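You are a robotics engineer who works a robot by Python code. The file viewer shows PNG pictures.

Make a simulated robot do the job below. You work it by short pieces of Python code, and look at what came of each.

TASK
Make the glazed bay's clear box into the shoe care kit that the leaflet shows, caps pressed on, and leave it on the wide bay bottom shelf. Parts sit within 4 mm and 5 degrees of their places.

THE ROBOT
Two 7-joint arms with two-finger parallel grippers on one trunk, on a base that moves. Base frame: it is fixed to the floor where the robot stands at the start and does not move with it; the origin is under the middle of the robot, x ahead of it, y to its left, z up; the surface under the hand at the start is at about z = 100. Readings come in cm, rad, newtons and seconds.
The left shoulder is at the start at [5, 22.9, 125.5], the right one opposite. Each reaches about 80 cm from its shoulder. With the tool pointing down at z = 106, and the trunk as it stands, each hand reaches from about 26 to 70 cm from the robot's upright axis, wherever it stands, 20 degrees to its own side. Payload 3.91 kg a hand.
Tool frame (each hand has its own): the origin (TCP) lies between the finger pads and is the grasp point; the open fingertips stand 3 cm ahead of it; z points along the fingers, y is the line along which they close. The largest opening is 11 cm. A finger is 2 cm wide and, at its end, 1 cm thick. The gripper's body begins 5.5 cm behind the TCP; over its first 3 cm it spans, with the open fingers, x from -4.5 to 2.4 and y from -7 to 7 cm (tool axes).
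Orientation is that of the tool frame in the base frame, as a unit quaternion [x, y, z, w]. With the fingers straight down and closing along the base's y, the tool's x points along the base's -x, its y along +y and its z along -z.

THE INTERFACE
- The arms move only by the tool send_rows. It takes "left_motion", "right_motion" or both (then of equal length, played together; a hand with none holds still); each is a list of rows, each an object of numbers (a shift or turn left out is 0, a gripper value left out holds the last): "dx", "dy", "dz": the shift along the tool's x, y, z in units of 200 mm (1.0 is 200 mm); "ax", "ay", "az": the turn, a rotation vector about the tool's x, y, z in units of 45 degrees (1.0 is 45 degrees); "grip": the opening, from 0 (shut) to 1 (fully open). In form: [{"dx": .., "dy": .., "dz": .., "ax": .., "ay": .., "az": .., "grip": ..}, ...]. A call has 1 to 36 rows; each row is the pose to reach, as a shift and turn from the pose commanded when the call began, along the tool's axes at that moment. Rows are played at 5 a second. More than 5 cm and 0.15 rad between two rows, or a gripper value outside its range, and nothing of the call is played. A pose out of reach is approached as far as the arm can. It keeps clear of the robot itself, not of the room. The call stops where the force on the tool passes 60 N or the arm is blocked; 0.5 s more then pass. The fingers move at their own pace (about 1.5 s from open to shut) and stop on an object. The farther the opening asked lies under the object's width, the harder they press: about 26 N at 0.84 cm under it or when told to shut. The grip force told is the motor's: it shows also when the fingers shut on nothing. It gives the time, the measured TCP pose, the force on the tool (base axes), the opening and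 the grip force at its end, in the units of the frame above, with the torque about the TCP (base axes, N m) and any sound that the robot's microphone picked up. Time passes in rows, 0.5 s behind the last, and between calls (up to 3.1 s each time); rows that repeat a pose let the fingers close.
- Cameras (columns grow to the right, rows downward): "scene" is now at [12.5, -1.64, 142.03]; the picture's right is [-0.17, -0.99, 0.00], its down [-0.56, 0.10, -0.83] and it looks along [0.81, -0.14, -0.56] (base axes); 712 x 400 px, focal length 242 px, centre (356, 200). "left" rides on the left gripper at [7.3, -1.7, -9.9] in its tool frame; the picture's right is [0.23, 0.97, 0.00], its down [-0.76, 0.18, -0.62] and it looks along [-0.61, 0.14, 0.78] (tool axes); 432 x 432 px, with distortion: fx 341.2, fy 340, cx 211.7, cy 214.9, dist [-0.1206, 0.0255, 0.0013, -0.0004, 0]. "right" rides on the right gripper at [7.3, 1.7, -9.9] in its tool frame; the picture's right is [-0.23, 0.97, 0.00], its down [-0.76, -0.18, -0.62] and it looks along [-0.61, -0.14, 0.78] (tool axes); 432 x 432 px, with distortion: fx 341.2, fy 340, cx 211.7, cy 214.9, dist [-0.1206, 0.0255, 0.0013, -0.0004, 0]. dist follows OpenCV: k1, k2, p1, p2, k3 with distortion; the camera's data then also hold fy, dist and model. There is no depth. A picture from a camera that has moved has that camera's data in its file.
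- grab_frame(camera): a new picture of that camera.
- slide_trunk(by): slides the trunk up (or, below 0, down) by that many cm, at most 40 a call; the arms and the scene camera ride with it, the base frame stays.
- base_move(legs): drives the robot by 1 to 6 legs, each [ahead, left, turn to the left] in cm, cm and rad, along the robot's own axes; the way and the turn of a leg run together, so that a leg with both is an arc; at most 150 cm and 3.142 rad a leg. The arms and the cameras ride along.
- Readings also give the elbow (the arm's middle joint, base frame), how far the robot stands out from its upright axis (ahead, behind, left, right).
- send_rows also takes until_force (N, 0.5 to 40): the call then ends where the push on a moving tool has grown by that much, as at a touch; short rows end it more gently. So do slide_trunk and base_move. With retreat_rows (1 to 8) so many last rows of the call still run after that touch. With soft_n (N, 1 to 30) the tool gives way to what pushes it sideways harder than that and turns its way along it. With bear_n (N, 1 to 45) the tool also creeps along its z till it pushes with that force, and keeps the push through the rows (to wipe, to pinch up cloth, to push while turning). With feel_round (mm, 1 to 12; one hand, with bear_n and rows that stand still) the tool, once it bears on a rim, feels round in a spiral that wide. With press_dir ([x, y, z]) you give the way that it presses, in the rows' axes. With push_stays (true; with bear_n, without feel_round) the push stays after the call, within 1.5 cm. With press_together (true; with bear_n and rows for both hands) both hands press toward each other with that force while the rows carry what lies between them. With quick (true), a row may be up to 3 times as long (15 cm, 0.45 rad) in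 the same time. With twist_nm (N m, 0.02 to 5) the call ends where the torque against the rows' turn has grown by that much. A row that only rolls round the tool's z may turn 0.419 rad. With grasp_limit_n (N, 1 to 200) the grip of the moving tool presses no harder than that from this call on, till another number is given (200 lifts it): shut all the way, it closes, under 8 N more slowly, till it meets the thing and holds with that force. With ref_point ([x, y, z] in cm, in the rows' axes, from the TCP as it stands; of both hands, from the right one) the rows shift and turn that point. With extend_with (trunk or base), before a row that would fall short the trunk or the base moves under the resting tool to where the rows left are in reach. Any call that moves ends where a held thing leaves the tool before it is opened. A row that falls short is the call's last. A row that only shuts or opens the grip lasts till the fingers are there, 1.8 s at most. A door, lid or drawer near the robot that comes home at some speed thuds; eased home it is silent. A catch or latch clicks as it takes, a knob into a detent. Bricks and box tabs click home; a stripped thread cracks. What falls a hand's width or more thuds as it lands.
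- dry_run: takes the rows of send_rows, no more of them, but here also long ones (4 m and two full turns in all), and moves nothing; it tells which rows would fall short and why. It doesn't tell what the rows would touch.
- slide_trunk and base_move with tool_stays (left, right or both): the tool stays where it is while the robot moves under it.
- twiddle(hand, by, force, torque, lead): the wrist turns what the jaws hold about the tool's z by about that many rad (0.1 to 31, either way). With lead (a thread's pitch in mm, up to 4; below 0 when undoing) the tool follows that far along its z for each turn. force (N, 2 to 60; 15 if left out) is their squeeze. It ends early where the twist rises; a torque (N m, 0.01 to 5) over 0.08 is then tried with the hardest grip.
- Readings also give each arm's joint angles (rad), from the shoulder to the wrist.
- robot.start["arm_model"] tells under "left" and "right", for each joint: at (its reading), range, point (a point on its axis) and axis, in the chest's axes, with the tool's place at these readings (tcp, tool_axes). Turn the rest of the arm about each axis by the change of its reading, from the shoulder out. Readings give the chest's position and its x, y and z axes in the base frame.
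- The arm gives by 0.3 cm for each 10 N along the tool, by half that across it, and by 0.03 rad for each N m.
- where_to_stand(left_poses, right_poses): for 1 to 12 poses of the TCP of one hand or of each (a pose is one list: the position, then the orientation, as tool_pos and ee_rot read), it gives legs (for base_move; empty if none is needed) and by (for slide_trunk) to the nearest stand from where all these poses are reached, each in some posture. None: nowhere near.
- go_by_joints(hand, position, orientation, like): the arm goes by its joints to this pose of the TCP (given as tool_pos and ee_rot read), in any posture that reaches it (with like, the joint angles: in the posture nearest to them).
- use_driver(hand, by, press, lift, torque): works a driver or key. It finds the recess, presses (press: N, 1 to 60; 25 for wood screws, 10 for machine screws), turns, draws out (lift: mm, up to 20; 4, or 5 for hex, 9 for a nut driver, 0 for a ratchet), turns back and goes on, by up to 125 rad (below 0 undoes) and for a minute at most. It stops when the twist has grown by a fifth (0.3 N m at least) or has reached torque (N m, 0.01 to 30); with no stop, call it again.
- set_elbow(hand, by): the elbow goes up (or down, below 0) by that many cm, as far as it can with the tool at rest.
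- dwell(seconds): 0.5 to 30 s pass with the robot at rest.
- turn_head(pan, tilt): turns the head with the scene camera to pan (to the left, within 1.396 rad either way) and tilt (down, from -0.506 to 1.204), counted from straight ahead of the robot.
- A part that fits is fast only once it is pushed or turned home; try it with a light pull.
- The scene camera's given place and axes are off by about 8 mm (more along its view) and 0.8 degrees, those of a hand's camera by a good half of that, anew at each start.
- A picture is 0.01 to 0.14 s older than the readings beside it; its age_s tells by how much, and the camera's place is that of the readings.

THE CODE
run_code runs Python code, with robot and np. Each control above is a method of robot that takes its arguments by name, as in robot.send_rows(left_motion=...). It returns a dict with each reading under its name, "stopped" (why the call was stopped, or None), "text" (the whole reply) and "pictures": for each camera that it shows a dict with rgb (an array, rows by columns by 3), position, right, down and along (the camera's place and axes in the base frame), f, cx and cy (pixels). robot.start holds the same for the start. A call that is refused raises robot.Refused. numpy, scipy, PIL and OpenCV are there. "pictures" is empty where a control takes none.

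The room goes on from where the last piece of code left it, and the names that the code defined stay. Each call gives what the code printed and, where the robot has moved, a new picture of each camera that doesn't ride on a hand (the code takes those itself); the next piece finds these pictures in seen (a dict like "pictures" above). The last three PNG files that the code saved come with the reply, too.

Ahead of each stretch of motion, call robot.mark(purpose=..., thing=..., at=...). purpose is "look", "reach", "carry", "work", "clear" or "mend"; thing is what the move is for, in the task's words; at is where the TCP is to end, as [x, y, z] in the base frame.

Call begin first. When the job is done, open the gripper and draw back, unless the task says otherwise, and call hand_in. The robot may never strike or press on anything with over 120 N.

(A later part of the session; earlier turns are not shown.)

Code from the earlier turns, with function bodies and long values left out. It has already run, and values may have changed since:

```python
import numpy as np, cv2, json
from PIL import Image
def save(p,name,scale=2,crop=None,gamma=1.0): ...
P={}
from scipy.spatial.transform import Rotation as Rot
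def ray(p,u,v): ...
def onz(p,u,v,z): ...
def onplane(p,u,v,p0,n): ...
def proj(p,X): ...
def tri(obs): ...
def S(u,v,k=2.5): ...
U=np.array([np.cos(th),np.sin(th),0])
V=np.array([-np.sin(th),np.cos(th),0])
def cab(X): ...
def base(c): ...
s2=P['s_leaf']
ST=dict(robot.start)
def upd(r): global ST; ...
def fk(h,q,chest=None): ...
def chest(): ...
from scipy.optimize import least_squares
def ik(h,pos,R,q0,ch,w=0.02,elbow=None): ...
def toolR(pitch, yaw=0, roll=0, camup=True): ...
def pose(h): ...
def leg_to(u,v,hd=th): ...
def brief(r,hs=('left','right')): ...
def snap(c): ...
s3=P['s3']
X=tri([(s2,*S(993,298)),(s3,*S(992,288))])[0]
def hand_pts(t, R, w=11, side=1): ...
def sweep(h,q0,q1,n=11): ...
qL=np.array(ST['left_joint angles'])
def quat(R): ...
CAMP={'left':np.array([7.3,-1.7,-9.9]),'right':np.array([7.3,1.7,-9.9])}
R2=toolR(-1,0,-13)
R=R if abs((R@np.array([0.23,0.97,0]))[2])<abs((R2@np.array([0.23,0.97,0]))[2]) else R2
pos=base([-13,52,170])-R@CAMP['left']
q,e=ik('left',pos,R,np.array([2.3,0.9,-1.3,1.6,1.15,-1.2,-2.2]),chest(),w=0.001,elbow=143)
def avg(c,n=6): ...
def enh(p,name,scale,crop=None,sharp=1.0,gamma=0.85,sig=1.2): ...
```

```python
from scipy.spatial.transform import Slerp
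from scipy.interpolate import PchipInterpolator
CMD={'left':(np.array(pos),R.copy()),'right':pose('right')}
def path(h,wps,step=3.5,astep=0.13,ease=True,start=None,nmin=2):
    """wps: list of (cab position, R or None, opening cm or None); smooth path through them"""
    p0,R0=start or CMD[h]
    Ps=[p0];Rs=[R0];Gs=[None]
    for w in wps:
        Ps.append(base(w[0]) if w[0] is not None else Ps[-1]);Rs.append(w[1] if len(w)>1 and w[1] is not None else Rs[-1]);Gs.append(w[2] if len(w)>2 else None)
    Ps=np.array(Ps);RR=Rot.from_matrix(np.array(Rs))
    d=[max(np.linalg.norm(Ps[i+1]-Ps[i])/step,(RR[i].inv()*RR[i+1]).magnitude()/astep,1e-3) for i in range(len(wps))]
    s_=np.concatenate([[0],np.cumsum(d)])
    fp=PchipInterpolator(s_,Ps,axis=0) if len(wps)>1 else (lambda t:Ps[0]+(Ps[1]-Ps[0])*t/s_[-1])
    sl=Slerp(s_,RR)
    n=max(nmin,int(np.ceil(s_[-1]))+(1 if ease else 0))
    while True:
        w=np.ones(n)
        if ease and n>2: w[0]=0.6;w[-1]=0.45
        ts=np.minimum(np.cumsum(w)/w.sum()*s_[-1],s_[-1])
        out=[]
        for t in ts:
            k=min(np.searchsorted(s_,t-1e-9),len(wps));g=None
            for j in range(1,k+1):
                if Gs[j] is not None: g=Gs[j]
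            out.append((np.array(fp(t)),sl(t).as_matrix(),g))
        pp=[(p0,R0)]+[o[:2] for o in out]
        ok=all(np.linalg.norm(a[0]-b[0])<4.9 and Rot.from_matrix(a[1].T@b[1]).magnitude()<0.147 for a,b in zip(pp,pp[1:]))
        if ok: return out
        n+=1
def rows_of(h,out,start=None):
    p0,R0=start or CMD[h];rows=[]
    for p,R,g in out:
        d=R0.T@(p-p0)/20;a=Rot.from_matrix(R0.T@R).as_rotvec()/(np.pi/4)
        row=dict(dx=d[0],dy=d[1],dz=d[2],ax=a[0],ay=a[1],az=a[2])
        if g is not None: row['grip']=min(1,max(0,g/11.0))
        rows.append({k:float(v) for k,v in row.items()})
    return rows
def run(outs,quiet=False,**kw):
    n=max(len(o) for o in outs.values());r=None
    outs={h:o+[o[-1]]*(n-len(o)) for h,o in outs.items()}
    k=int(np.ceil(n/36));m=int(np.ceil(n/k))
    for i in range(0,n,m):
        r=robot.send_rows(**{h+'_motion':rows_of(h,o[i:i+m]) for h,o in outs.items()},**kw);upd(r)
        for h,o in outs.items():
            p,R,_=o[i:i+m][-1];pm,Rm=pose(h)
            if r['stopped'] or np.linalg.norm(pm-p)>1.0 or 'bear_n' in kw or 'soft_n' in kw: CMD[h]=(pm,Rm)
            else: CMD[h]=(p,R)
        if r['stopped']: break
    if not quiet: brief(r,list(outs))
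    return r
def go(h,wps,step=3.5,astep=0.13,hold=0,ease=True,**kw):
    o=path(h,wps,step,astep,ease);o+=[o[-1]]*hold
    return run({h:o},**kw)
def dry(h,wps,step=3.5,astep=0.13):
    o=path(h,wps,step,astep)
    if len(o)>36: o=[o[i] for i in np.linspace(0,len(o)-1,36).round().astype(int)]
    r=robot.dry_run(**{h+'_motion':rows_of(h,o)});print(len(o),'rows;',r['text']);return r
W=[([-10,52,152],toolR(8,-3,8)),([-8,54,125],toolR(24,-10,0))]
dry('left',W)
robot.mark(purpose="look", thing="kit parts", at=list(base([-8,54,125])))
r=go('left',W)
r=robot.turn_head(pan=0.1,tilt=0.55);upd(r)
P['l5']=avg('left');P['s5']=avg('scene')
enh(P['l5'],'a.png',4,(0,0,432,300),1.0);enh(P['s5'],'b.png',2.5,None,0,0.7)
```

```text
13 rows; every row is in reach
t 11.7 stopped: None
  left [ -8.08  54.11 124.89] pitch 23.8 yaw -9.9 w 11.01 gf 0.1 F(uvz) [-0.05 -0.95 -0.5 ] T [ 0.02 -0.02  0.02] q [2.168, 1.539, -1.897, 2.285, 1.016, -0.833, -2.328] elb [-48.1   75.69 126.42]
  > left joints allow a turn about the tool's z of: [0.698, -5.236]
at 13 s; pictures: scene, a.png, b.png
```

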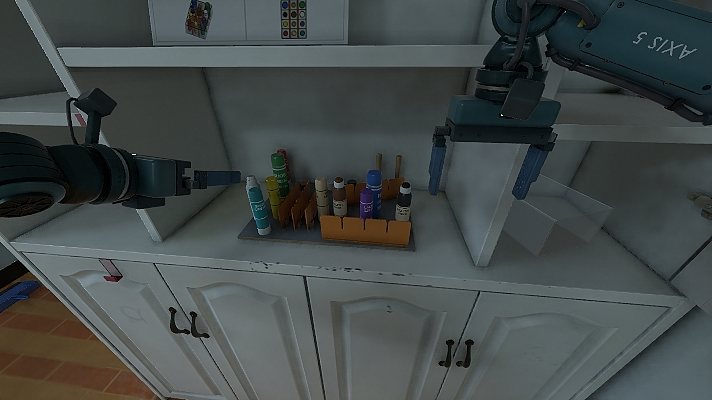

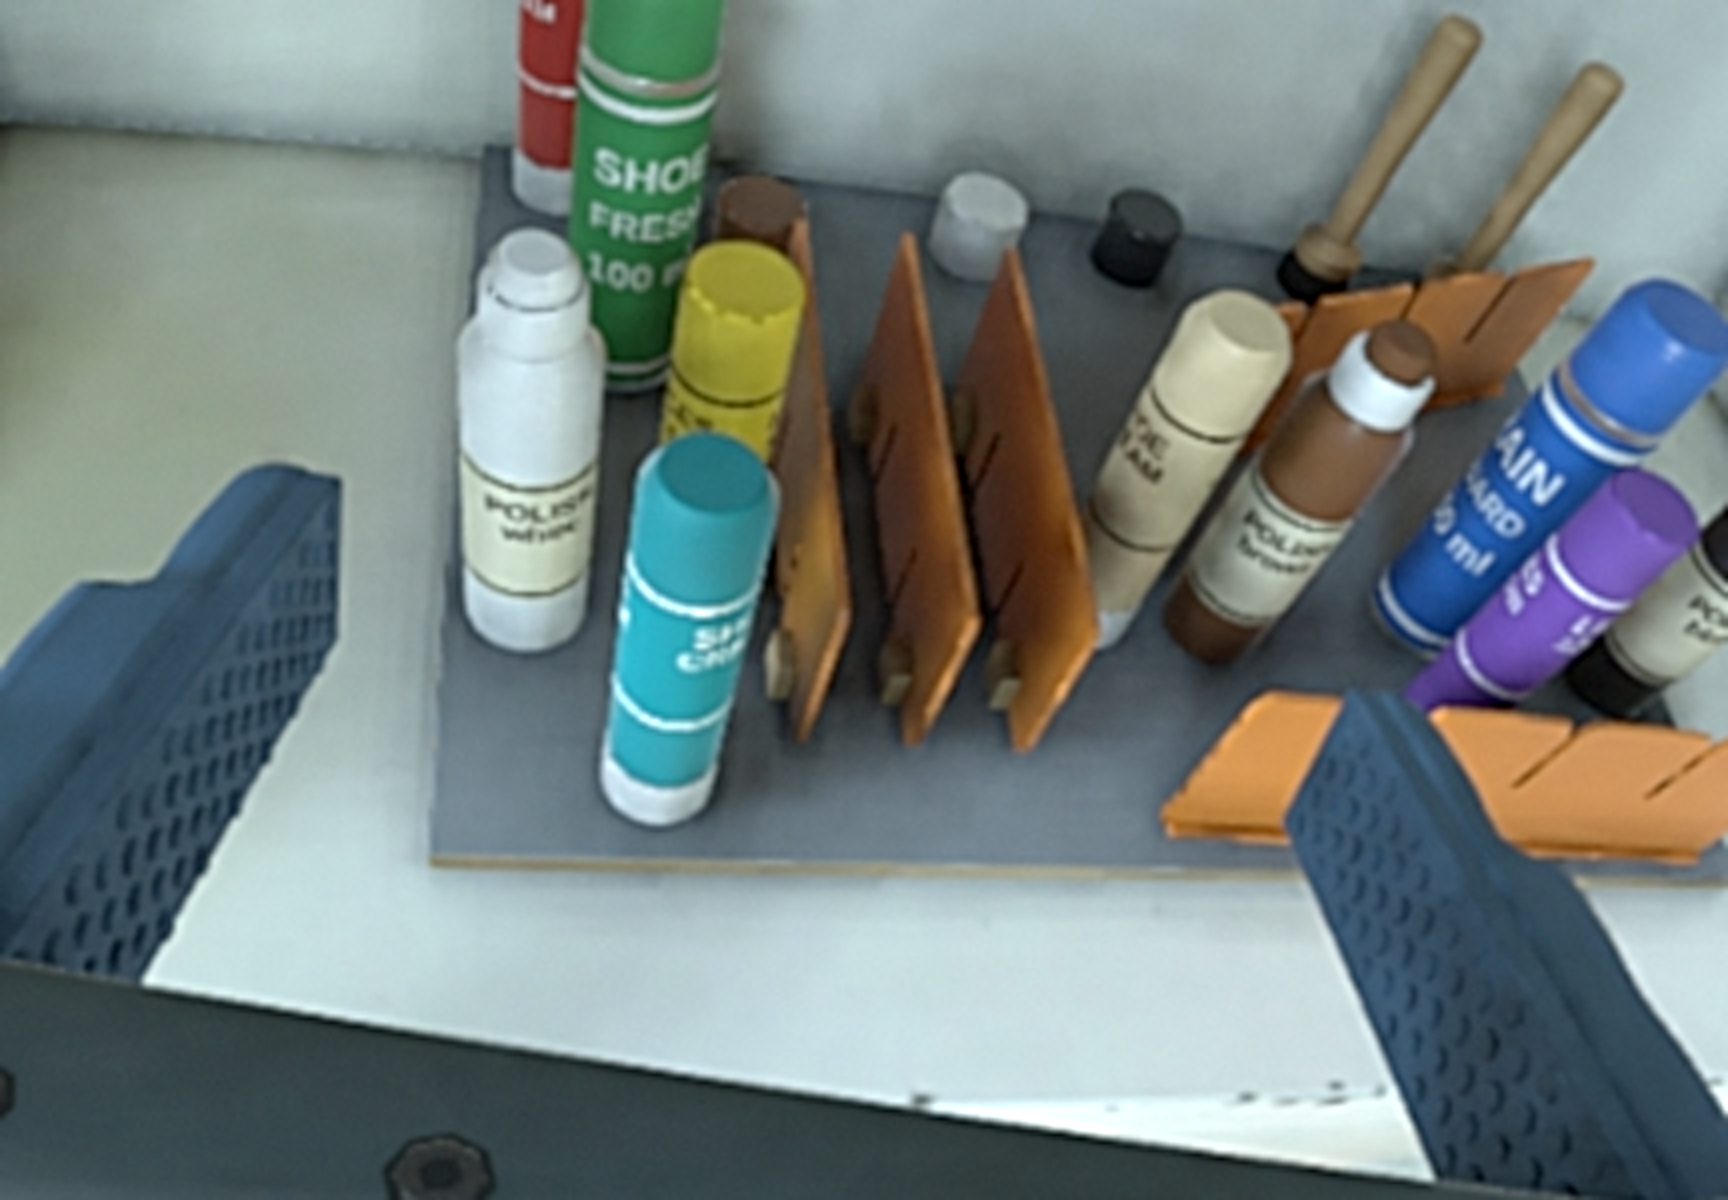

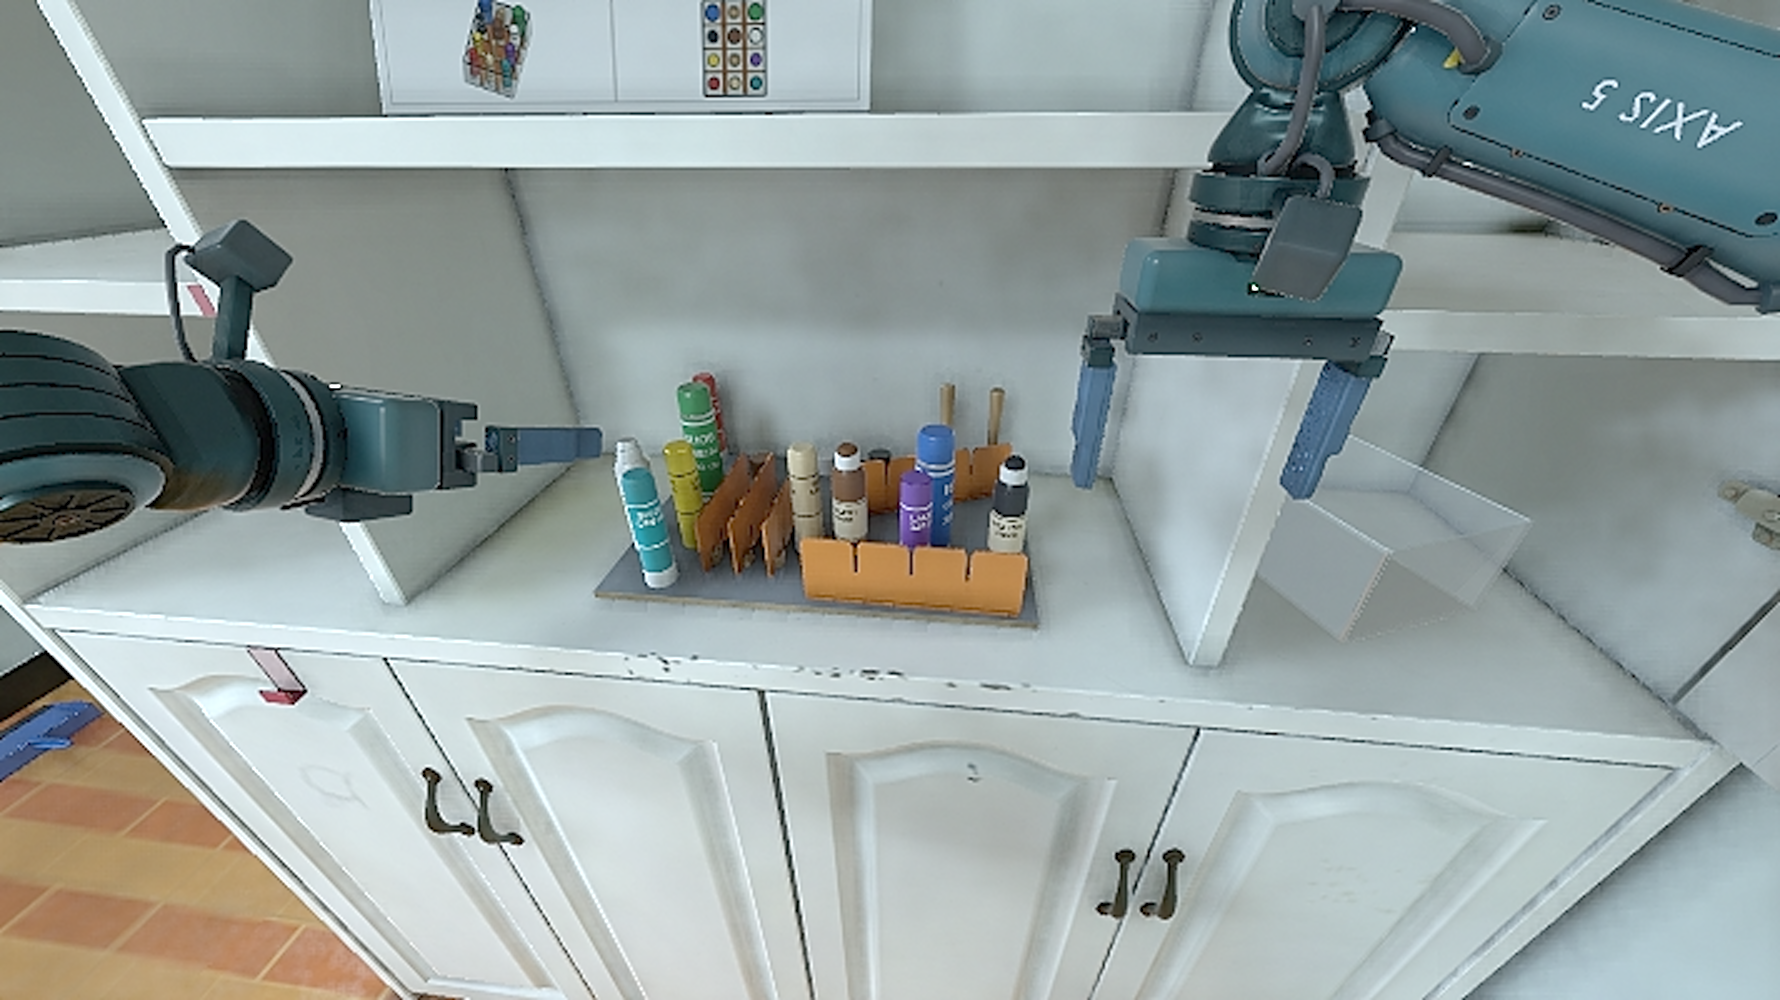

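```python
enh(P['s5'],'a.png',8,(225,135,425,260),0,0.7)
enh(P['s5'],'b.png',10,(470,150,640,280),0,0.8)
enh(P['scene'],'c.png',10,(390,140,540,260),0,0.8)
```

```text
at 13 s; pictures: a.png, b.png, c.png
```

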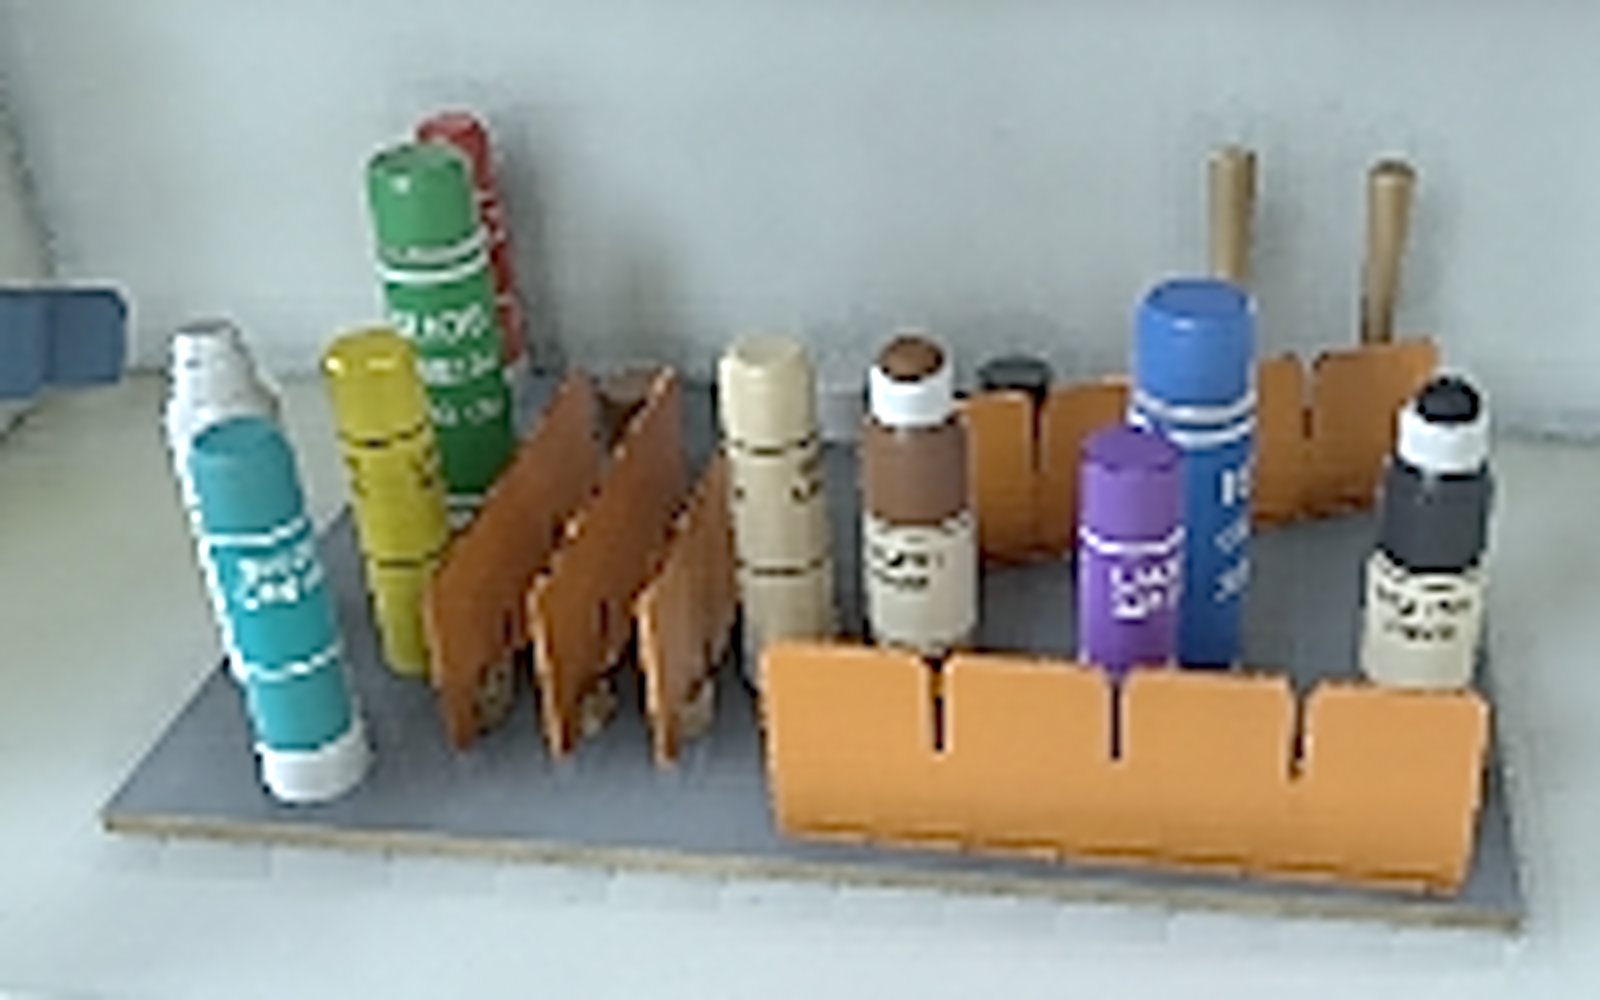

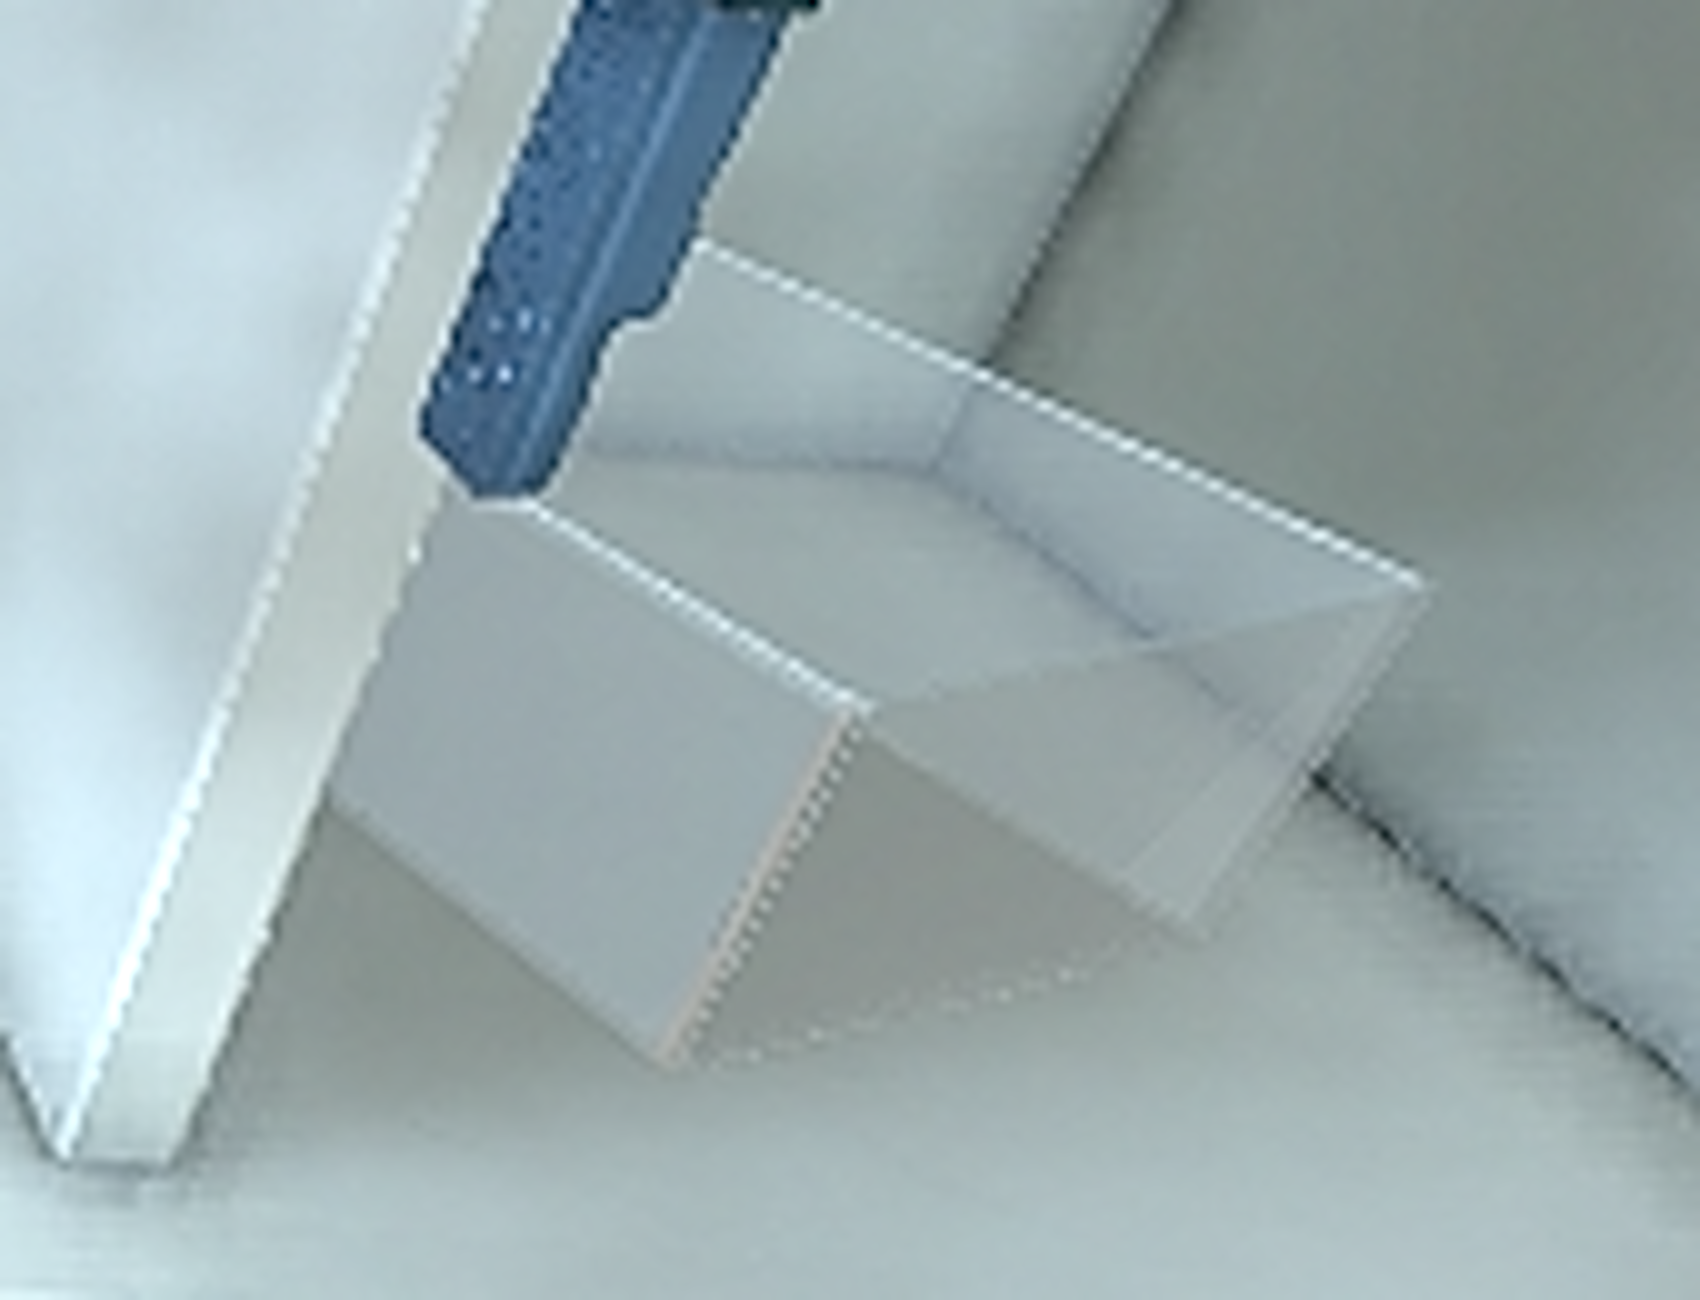

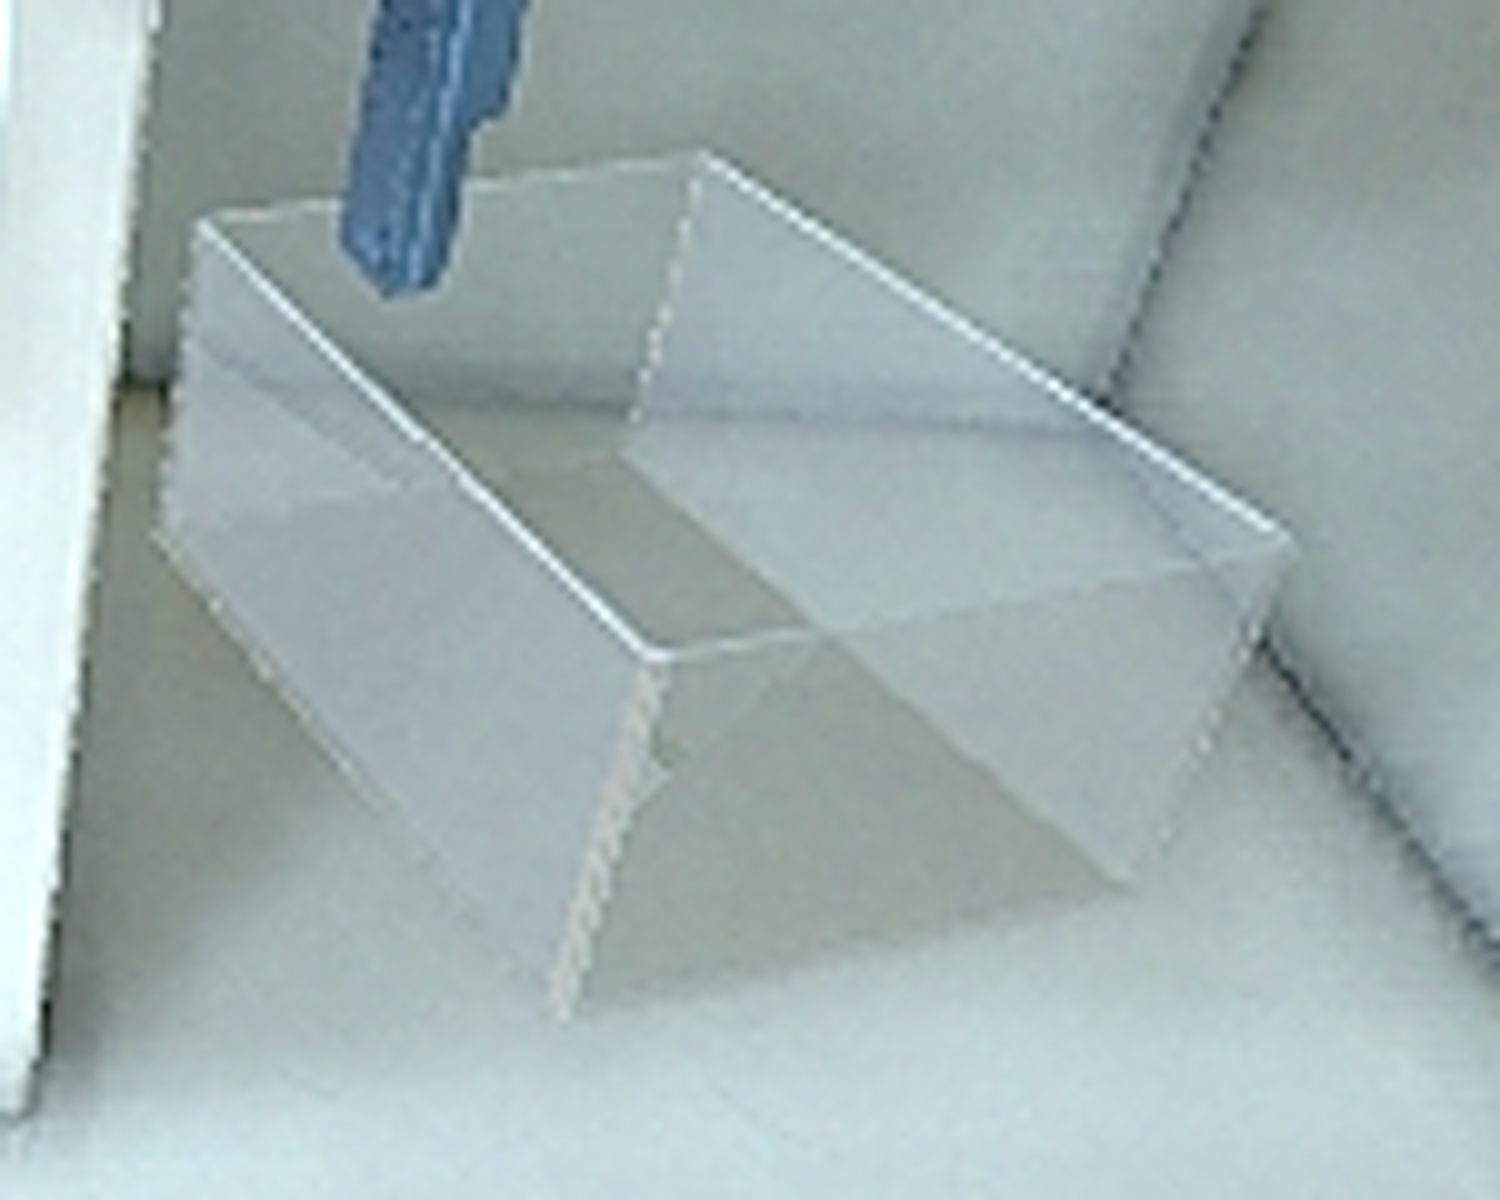

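```python
CAL={'s':np.zeros(6),'l':np.zeros(6),'r':np.zeros(6)}
P['s1']=P['scene'];P['s2']=P['s_leaf'];P['l1']=P['left'];P['r1']=P['right']
def corr(p,c,d=None):
    M=np.stack([p['right'],p['down'],p['along']],1);u_,_,vt=np.linalg.svd(M);M=u_@vt
    q=dict(p);q['position']=p['position']+M@c[:3];M=M@Rot.from_rotvec(c[3:6]).as_matrix()
    if d is not None: q['position']=q['position']+d[:3];M=Rot.from_rotvec(d[3:6]).as_matrix()@M
    q['right'],q['down'],q['along']=M.T;return q
OBS=[]
def add(img,k,org,d):
    for n,(u,v) in d.items(): OBS.append((img,n,org[0]+(u+.5)/k-.5,org[1]+(v+.5)/k-.5))
add('s1',7,(140,120),dict(matFL=(122,718),matFR=(1320,803),L1tl=(645,566),L1tr=(1262,617),L1s1=(815,665),L1s2=(963,678),L1s3=(1112,685),
 c1ft=(381,530),c2ft=(470,530),c3ft=(561,540),c1fb=(447,667),c2fb=(535,672),c3fb=(626,680),teal=(168,393),white=(193,298),yellow=(346,317),green=(447,153),red=(530,120),beige=(688,322),brown=(803,318),purple=(963,397),blue=(1050,272),black=(1255,350),br1=(1207,145),br2=(1340,155),L2tr=(1380,305),capw=(902,340)))
add('s5',8,(225,135),dict(matFL=(102,818),matFR=(1522,917),L1tl=(762,641),L1tr=(1490,693),L1s1=(938,751),L1s2=(1115,762),L1s3=(1296,779),c1ft=(428,585),c2ft=(532,592),c3ft=(641,600),c1fb=(460,750),c2fb=(560,756),c3fb=(664,765),c1bt=(577,368),c2bt=(670,368),
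 teal=(238,437),white=(203,333),yellow=(368,347),green=(415,160),red=(452,124),beige=(765,353),brown=(910,355),purple=(1133,445),blue=(1196,297),black=(1450,390),br1=(1232,155),br2=(1392,168),L2tr=(1436,338),capk=(1014,370),L2s1=(1037,470),L2s3=(1306,438)))
add('l5',4,(0,0),dict(matFL=(430,857),matBL=(484,146),teal=(712,473),white=(533,253),yellow=(747,275),beige=(1247,323),brown=(1403,345),purple=(1650,503),blue=(1675,311),br1=(1461,30),br2=(1602,77),capb=(757,200),capw=(985,198),capk=(1145,208),
 c1ft=(845,610),c2ft=(973,620),c3ft=(1094,633),c1fb=(803,740),c2fb=(913,743),c3fb=(1020,750),c1bt=(802,218),c2bt=(907,234),c3bt=(1009,248),L1tl=(1257,691),L2tr=(1593,258),L1s2=(1515,788),L1s3=(1648,797),L2s3=(1467,340),
 scr1=(920,1100)))
add('s1',10,(390,140),dict(bxFt=(652,660),bxRt=(1295,537),bxBt=(703,152),bxLt=(198,218),bxFb=(557,1020),bxRb=(1135,892),bxLb=(155,538)))
add('s5',10,(470,150),dict(bxFt=(862,712),bxRt=(1435,585),bxFb=(668,1068),bxRb=(1200,932),pRl=(62,1165),pRr=(168,1168)))
add('s1',2.5,(0,0),dict(pRl=(953,628),pRr=(984,630),pLr=(203,570),matBR=(862,437),leafBR=(587,60),dgap1=(543,654),dgap2=(960,689)))
add('s5',2.5,(0,0),dict(pLr=(405,604),leafBR=(868,111),leafBL=(385,113),dgap1=(761,691),dgap2=(1197,730),shLb=(165,167),shLt=(143,119)))
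add('s2',2.5,(0,0),dict(pLr=(545,903),leafBR=(958,552),leafTR=(993,298),matFL=(674,941),br1=(1074,787),br2=(1128,802),blue=(1018,838),backTL=(750,293),backTR=(1305,167)))
add('s3',2.5,(0,0),dict(leafBR=(983,557),leafTR=(992,288),backTL=(672,260),backTR=(1270,191),br1=(1060,790),br2=(1116,800),blue=(1054,857),green=(793,776),red=(805,760),backBL=(676,830),capk=(985,864),capw=(925,858)))
add('r1',2,(0,0),dict(matFR=(658,259),pRl=(436,184),pRr=(385,184),bxFb=(165,258)))
add('l1',2,(0,0),dict(matFL=(600,490),dgap1=(449,309),L1tl=(360,472),L1s1=(295,411),L1s2=(223,380),c3fb=(400,455),c2fb=(439,471),c1fb=(475,486)))
add('l3',2,(0,0),dict(matFL=(600,373),dgap1=(373,208),L1tl=(295,396),L1s1=(223,347),c3fb=(361,378),c2fb=(408,386),c1fb=(453,394),teal=(534,503),pLr=(832,388)))
add('r3',2,(0,0),dict(matFR=(549,284),pRl=(319,279),pRr=(277,287),dgap2=(298,195),L1tr=(609,371),L1s3=(693,315)))
def bundle(verbose=True,prior_z=None):
    names=sorted({o[1] for o in OBS});cnt={n:sum(o[1]==n for o in OBS) for n in names}
    names=[n for n in names if cnt[n]>1];obs=[o for o in OBS if o[1] in names]
    imgs=sorted({o[0] for o in obs})
    X0=np.array([tri([(corr(P[i],CAL[i[0]]),u,v) for i,m,u,v in obs if m==n])[0] for n in names])
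    ni={n:i for i,n in enumerate(names)}
    sig={'s':[.4,.4,.7,.01,.01,.01],'l':[.25,.25,.35,.005,.005,.005],'r':[.25,.25,.35,.005,.005,.005]}
    by={i:[o for o in obs if o[0]==i] for i in imgs}
    def un(x): return dict(zip('slr',x[:18].reshape(3,6))),dict(zip(imgs,x[18:18+6*len(imgs)].reshape(-1,6))),x[18+6*len(imgs):].reshape(-1,3)
    def f(x):
        c,d,X=un(x);e=[]
        for i in imgs:
            p=corr(P[i],c[i[0]],d[i]);e.append(((proj(p,X[[ni[o[1]] for o in by[i]]])-np.array([o[2:] for o in by[i]]))/0.6).ravel())
        for k in 'slr': e.append(c[k]/sig[k])
        for i in imgs: e.append(d[i]/[.07,.07,.07,.002,.002,.002])
        z=lambda n:X[ni[n]][2]
        e.append([(z(n)-z('pRl'))/0.1 for n in('pRr','pLr','bxFb','bxRb')]+[(z('matFL')-z('matFR'))/.1,(z('L1tl')-z('L1tr'))/.1,(z('dgap1')-z('dgap2'))/.1,(z('backTL')-z('backTR'))/.1])
        return np.concatenate(e)
    x0=np.concatenate([CAL['s'],CAL['l'],CAL['r'],np.zeros(6*len(imgs)),X0.ravel()])
    s_=least_squares(f,x0,loss='soft_l1',f_scale=2.0,x_scale='jac',max_nfev=40)
    c,d,X=un(s_.x)
    for k in c: CAL[k]=c[k].copy();print(k,c[k][:3],np.degrees(c[k][3:]))
    out={n:X[ni[n]] for n in names}
    if verbose:
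        for n in names:
            print(n,cab(out[n]),' '.join('%s:%.1f'%(i,np.linalg.norm(proj(corr(P[i],c[i[0]],d[i]),out[n])[0]-[u,v])) for i,m,u,v in obs if m==n))
    return out,d
PT,DP=bundle()
```

```text
s [-0.5  -0.45  1.1 ] [-0.2 -0.2  0.2]
l [ 0.1   0.4  -0.09] [0.55 0.25 0.08]
r [-0.13  0.34  0.17] [-0.33 -0.03  0.19]
L1s1 [  5.27  32.25 104.72] s1:0.3 s5:0.3 l1:0.1 l3:0.2
L1s2 [  5.04  26.74 104.83] s1:0.5 s5:0.0 l5:0.1 l1:0.4
L1s3 [  4.97  21.25 104.76] s1:0.4 s5:0.3 l5:0.1 r3:0.1
L1tl [  5.54  37.7  108.29] s1:0.4 s5:0.5 l5:0.4 l1:1.1 l3:0.4
L1tr [  5.1   15.8  108.26] s1:0.7 s5:0.1 r3:0.2
L2s3 [ 26.54  20.78 104.68] s5:0.4 l5:0.2
L2tr [ 28.95  15.84 107.99] s1:0.2 s5:0.2 l5:0.1
backTL [ 36.07  78.85 183.59] s2:0.2 s3:0.2
backTR [ 36.7    0.83 183.59] s2:0.3 s3:0.3
beige [ 13.59  38.79 113.94] s1:0.6 s5:0.5 l5:0.3
black [ 12.44  17.09 114.27] s1:0.1 s5:0.1
blue [ 15.02  25.13 115.86] s1:0.6 s5:0.2 l5:0.4 s2:0.9 s3:0.6
br1 [ 33.32  24.28 113.56] s1:0.2 s5:0.3 l5:0.2 s2:0.1 s3:0.1
br2 [ 32.57  17.99 113.54] s1:0.3 s5:0.3 l5:0.4 s2:0.3 s3:0.1
brown [ 13.4   34.13 114.21] s1:0.1 s5:0.1 l5:0.0
bxFb [  4.9  -14.58 100.33] s1:0.6 s5:0.3 r1:0.3
bxFt [  4.28 -14.14 111.29] s1:0.3 s5:0.3
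bxRb [ 10.98 -30.15 100.38] s1:0.5 s5:0.6
bxRt [ 10.58 -29.83 111.36] s1:0.1 s5:0.1
c1bt [ 23.41  49.13 108.01] s5:0.5 l5:0.2
c1fb [  7.54  48.97 101.68] s1:0.4 s5:0.4 l5:0.2 l1:0.7 l3:0.0
c1ft [  7.54  49.01 108.05] s1:0.6 s5:0.6 l5:0.0
c2bt [ 23.56  45.57 107.85] s5:0.3 l5:0.1
c2fb [  7.65  45.52 101.59] s1:0.4 s5:0.4 l5:0.2 l1:0.5 l3:0.1
c2ft [  7.47  45.54 108.12] s1:0.1 s5:0.4 l5:0.2
c3fb [  7.77  41.95 101.4 ] s1:0.5 s5:0.5 l5:0.6 l1:0.5 l3:0.7
c3ft [  7.42  42.03 108.  ] s1:0.1 s5:0.7 l5:0.2
capk [ 33.26  33.25 103.51] s5:0.3 l5:0.3 s3:0.4
capw [ 32.02  40.45 103.72] s1:0.4 l5:0.1 s3:0.2
dgap1 [-3.33 40.37 96.27] s1:0.2 s5:0.1 l1:0.3 l3:0.1
dgap2 [-3.54  0.23 96.27] s1:1.1 s5:0.2 r3:0.4
green [ 24.71  54.91 115.58] s1:0.3 s5:0.3 s3:0.2
leafBR [ 14.78  31.33 143.28] s1:0.9 s5:0.3 s2:0.6 s3:0.8
leafTR [ 25.38  31.42 171.6 ] s2:0.0 s3:0.0
matFL [  3.63  59.61 100.88] s1:1.4 s5:0.5 l5:0.4 s2:0.5 l1:1.1 l3:0.5
matFR [  3.64  14.   100.87] s1:0.9 s5:0.7 r1:0.5 r3:1.1
pLr [  0.62  79.02 100.35] s1:0.2 s5:0.5 s2:0.6 l3:0.8
pRl [  0.2    0.92 100.36] s5:0.8 s1:0.1 r1:0.7 r3:1.2
pRr [  0.27  -1.76 100.33] s5:0.8 s1:0.7 r1:0.1 r3:0.1
purple [  9.42  26.7  113.46] s1:0.3 s5:0.3 l5:0.2
red [ 32.97  56.86 113.9 ] s1:0.0 s5:0.3 s3:0.2
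teal [  6.2   53.28 114.09] s1:0.4 s5:0.3 l5:0.6 l3:1.2
white [ 12.37  57.28 114.43] s1:0.3 s5:0.3 l5:0.0
yellow [ 13.3   52.18 113.65] s1:0.5 s5:0.3 l5:0.2
at 13 s; pictures: none, as the robot has not moved
```

```python
def C(i): return corr(P[i],CAL[i[0]],DP.get(i))
Z0=100.35
c1=C('s1');c5=C('s5')
def Q(u,v,k,org=(0,0)): return org[0]+(u+.5)/k-.5,org[1]+(v+.5)/k-.5
for n,uv,z in(('Ft',(652,660),111.3),('Rt',(1295,537),111.3),('Bt',(703,152),111.3),('Lt',(198,218),111.3),('Lb',(155,538),Z0)):
    print(n,cab(onz(c1,*Q(*uv,10,(390,140)),z)))
for n,uv in(('door0',(1415,665)),('door1',(1600,848)),('door2',(1760,995)),('side',(1408,663)),('sideback',(1295,515)),('edge',(700,641)),('edge2',(1200,681)),('edge0',(100,597))): print(n,cab(onz(c1,*Q(*uv,2.5),Z0+.3*(n[0]=='d'))))
print('shelf front', [cab(onplane(c5,*Q(*uv,2.5),base([0,79,0]),V)) for uv in((165,167),(143,119))], cab(onplane(C('s3'),*Q(1332,634,2.5),base([0,0.9,0]),V)))
print('glz shelf', [cab(onplane(c1,*Q(*uv,2.5),base([u0,0,0]),U)) for uv in((1300,317),(1300,275)) for u0 in (0.3,2)],[cab(onplane(c5,*Q(*uv,2.5),base([u0,0,0]),U)) for uv in((1500,353),(1500,314)) for u0 in (0.3,2)])
print('capb',cab(onz(C('l5'),*Q(757,200,4),103.6)),'matBL',cab(onz(C('l5'),*Q(484,146,4),100.88)))
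print('counter edge',[cab(onz(C('l5'),*Q(*uv,4),Z0)) for uv in((900,1112),(1380,1095))],[cab(onz(C('r3'),*Q(*uv,2),Z0)) for uv in((100,228),(450,160))])
def drawL(im,p,A,B,k,org,col=(255,255,0),n=8):
    X=np.linspace(A,B,n)
    if ((X-p['position'])@p['along']).min()<1: return
    if 'dist' in p:
        Y=X-p['position']
        if (np.hypot(Y@p['right'],Y@p['down'])/(Y@p['along'])).max()>1.3: return
    uv=(proj(p,X)-org+.5)*k-.5
    cv2.polylines(im,[np.round(uv*16).astype(np.int32)],False,col,1,cv2.LINE_AA,4)
def box_edges(lo,hi):
    c=np.array([[x,y,z] for x in(lo[0],hi[0]) for y in(lo[1],hi[1]) for z in(lo[2],hi[2])],float)
    return [(c[i],c[j]) for i in range(8) for j in range(i) if bin(i^j).count('1')==1]
def overlay(p,name,k,crop,segs,gamma=0.75,sharp=0):
    enh(p,name,k,crop,sharp,gamma);im=np.array(Image.open(name))
    for s_ in segs: drawL(im,p,s_[0],s_[1],k,np.array(crop[:2]),s_[2] if len(s_)>2 else (255,255,0))
    Image.fromarray(im).save(name)
def circ(c,a,r,n=24):
    a=np.array(a,float);a/=np.linalg.norm(a);e1=np.cross(a,[0.3,0.5,0.81]);e1/=np.linalg.norm(e1);e2=np.cross(a,e1)
    X=[c+r*(np.cos(t)*e1+np.sin(t)*e2) for t in np.linspace(0,2*np.pi,n+1)];return list(zip(X,X[1:]))
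CAMR={'left':np.array([[0.2275,0.9737,0],[-0.7614,0.178,-0.6234],[-0.607,0.142,0.782]]).T,'right':np.array([[-0.2275,0.9737,0],[-0.7614,-0.178,-0.6234],[-0.607,-0.142,0.782]]).T}
def hand_segs(h,w):
    t,R=pose(h);_,_,pp=fk(h,ST[h+'_joint angles'],chest());E=[]
    E+=box_edges([-2,-6,-10.3],[2.4,6,-5.5])+box_edges([-1,w/2,-5.5],[1,w/2+1,3])+box_edges([-1,-w/2-1,-5.5],[1,-w/2,3])
    E+=[(CAMP[h]+CAMR[h]@a,CAMP[h]+CAMR[h]@b) for a,b in box_edges([-1.6,-1.6,-2.8],[1.6,1.6,0])]
    E+=circ(np.array([0,0,-12.]),[0,0,1],3.1)
    E=[(t+R@a,t+R@b) for a,b in E]
    fa=pp[5]-pp[3];a6=np.cross(fa,R[:,2]);a6/=np.linalg.norm(a6)
    for s_ in(-3.5,3.5): E+=[(a,b,(255,0,0)) for a,b in circ(pp[5]+s_*a6,a6,3.1)]
    for f_,r_ in((.8,3.5),(.5,4),(.25,4.5),(0,5)): E+=[(a,b,(0,255,0)) for a,b in circ(pp[3]+f_*fa,fa,r_)]
    return E
overlay(c5,'a.png',6,(0,70,270,250),hand_segs('left',11))
overlay(c5,'b.png',5,(410,0,712,220),hand_segs('right',11))
```

```text
Ft [  4.37 -14.16 111.3 ]
Rt [ 10.74 -29.92 111.3 ]
Bt [ 31.49 -21.73 111.3 ]
Lt [ 25.45  -6.18 111.3 ]
Lb [ 25.38  -6.13 100.35]
door0 [ -0.52 -38.39 100.65]
door1 [-15.34 -41.22 100.65]
door2 [-22.87 -43.28 100.65]
side [ -0.06 -38.22 100.35]
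sideback [ 21.82 -38.18 100.35]
edge [ -3.67  23.68 100.35]
edge2 [ -3.82 -19.81 100.35]
edge0 [ -3.96  85.1  100.35]
shelf front [array([  1.04,  79.  , 140.04]), array([  1.32,  79.  , 142.88])] [ 20.81   0.9  136.26]
glz shelf [array([  0.3 , -19.  , 129.71]), array([  2.  , -19.91, 129.2 ]), array([  0.3 , -18.1 , 132.22]), array([  2.  , -18.98, 131.81])] [array([  0.3 , -11.05, 129.78]), array([  2.  , -12.47, 129.27]), array([  0.3 ,  -9.87, 132.22]), array([  2.  , -11.24, 131.81])]
capb [ 30.19  49.57 103.6 ] matBL [ 35.5   59.86 100.88]
counter edge [array([ -3.65,  46.74, 100.35]), array([ -3.53,  31.43, 100.35])] [array([ -5.88, -10.42, 100.35]), array([ -4.74,   9.83, 100.35])]
at 13 s; pictures: a.png, b.png
```

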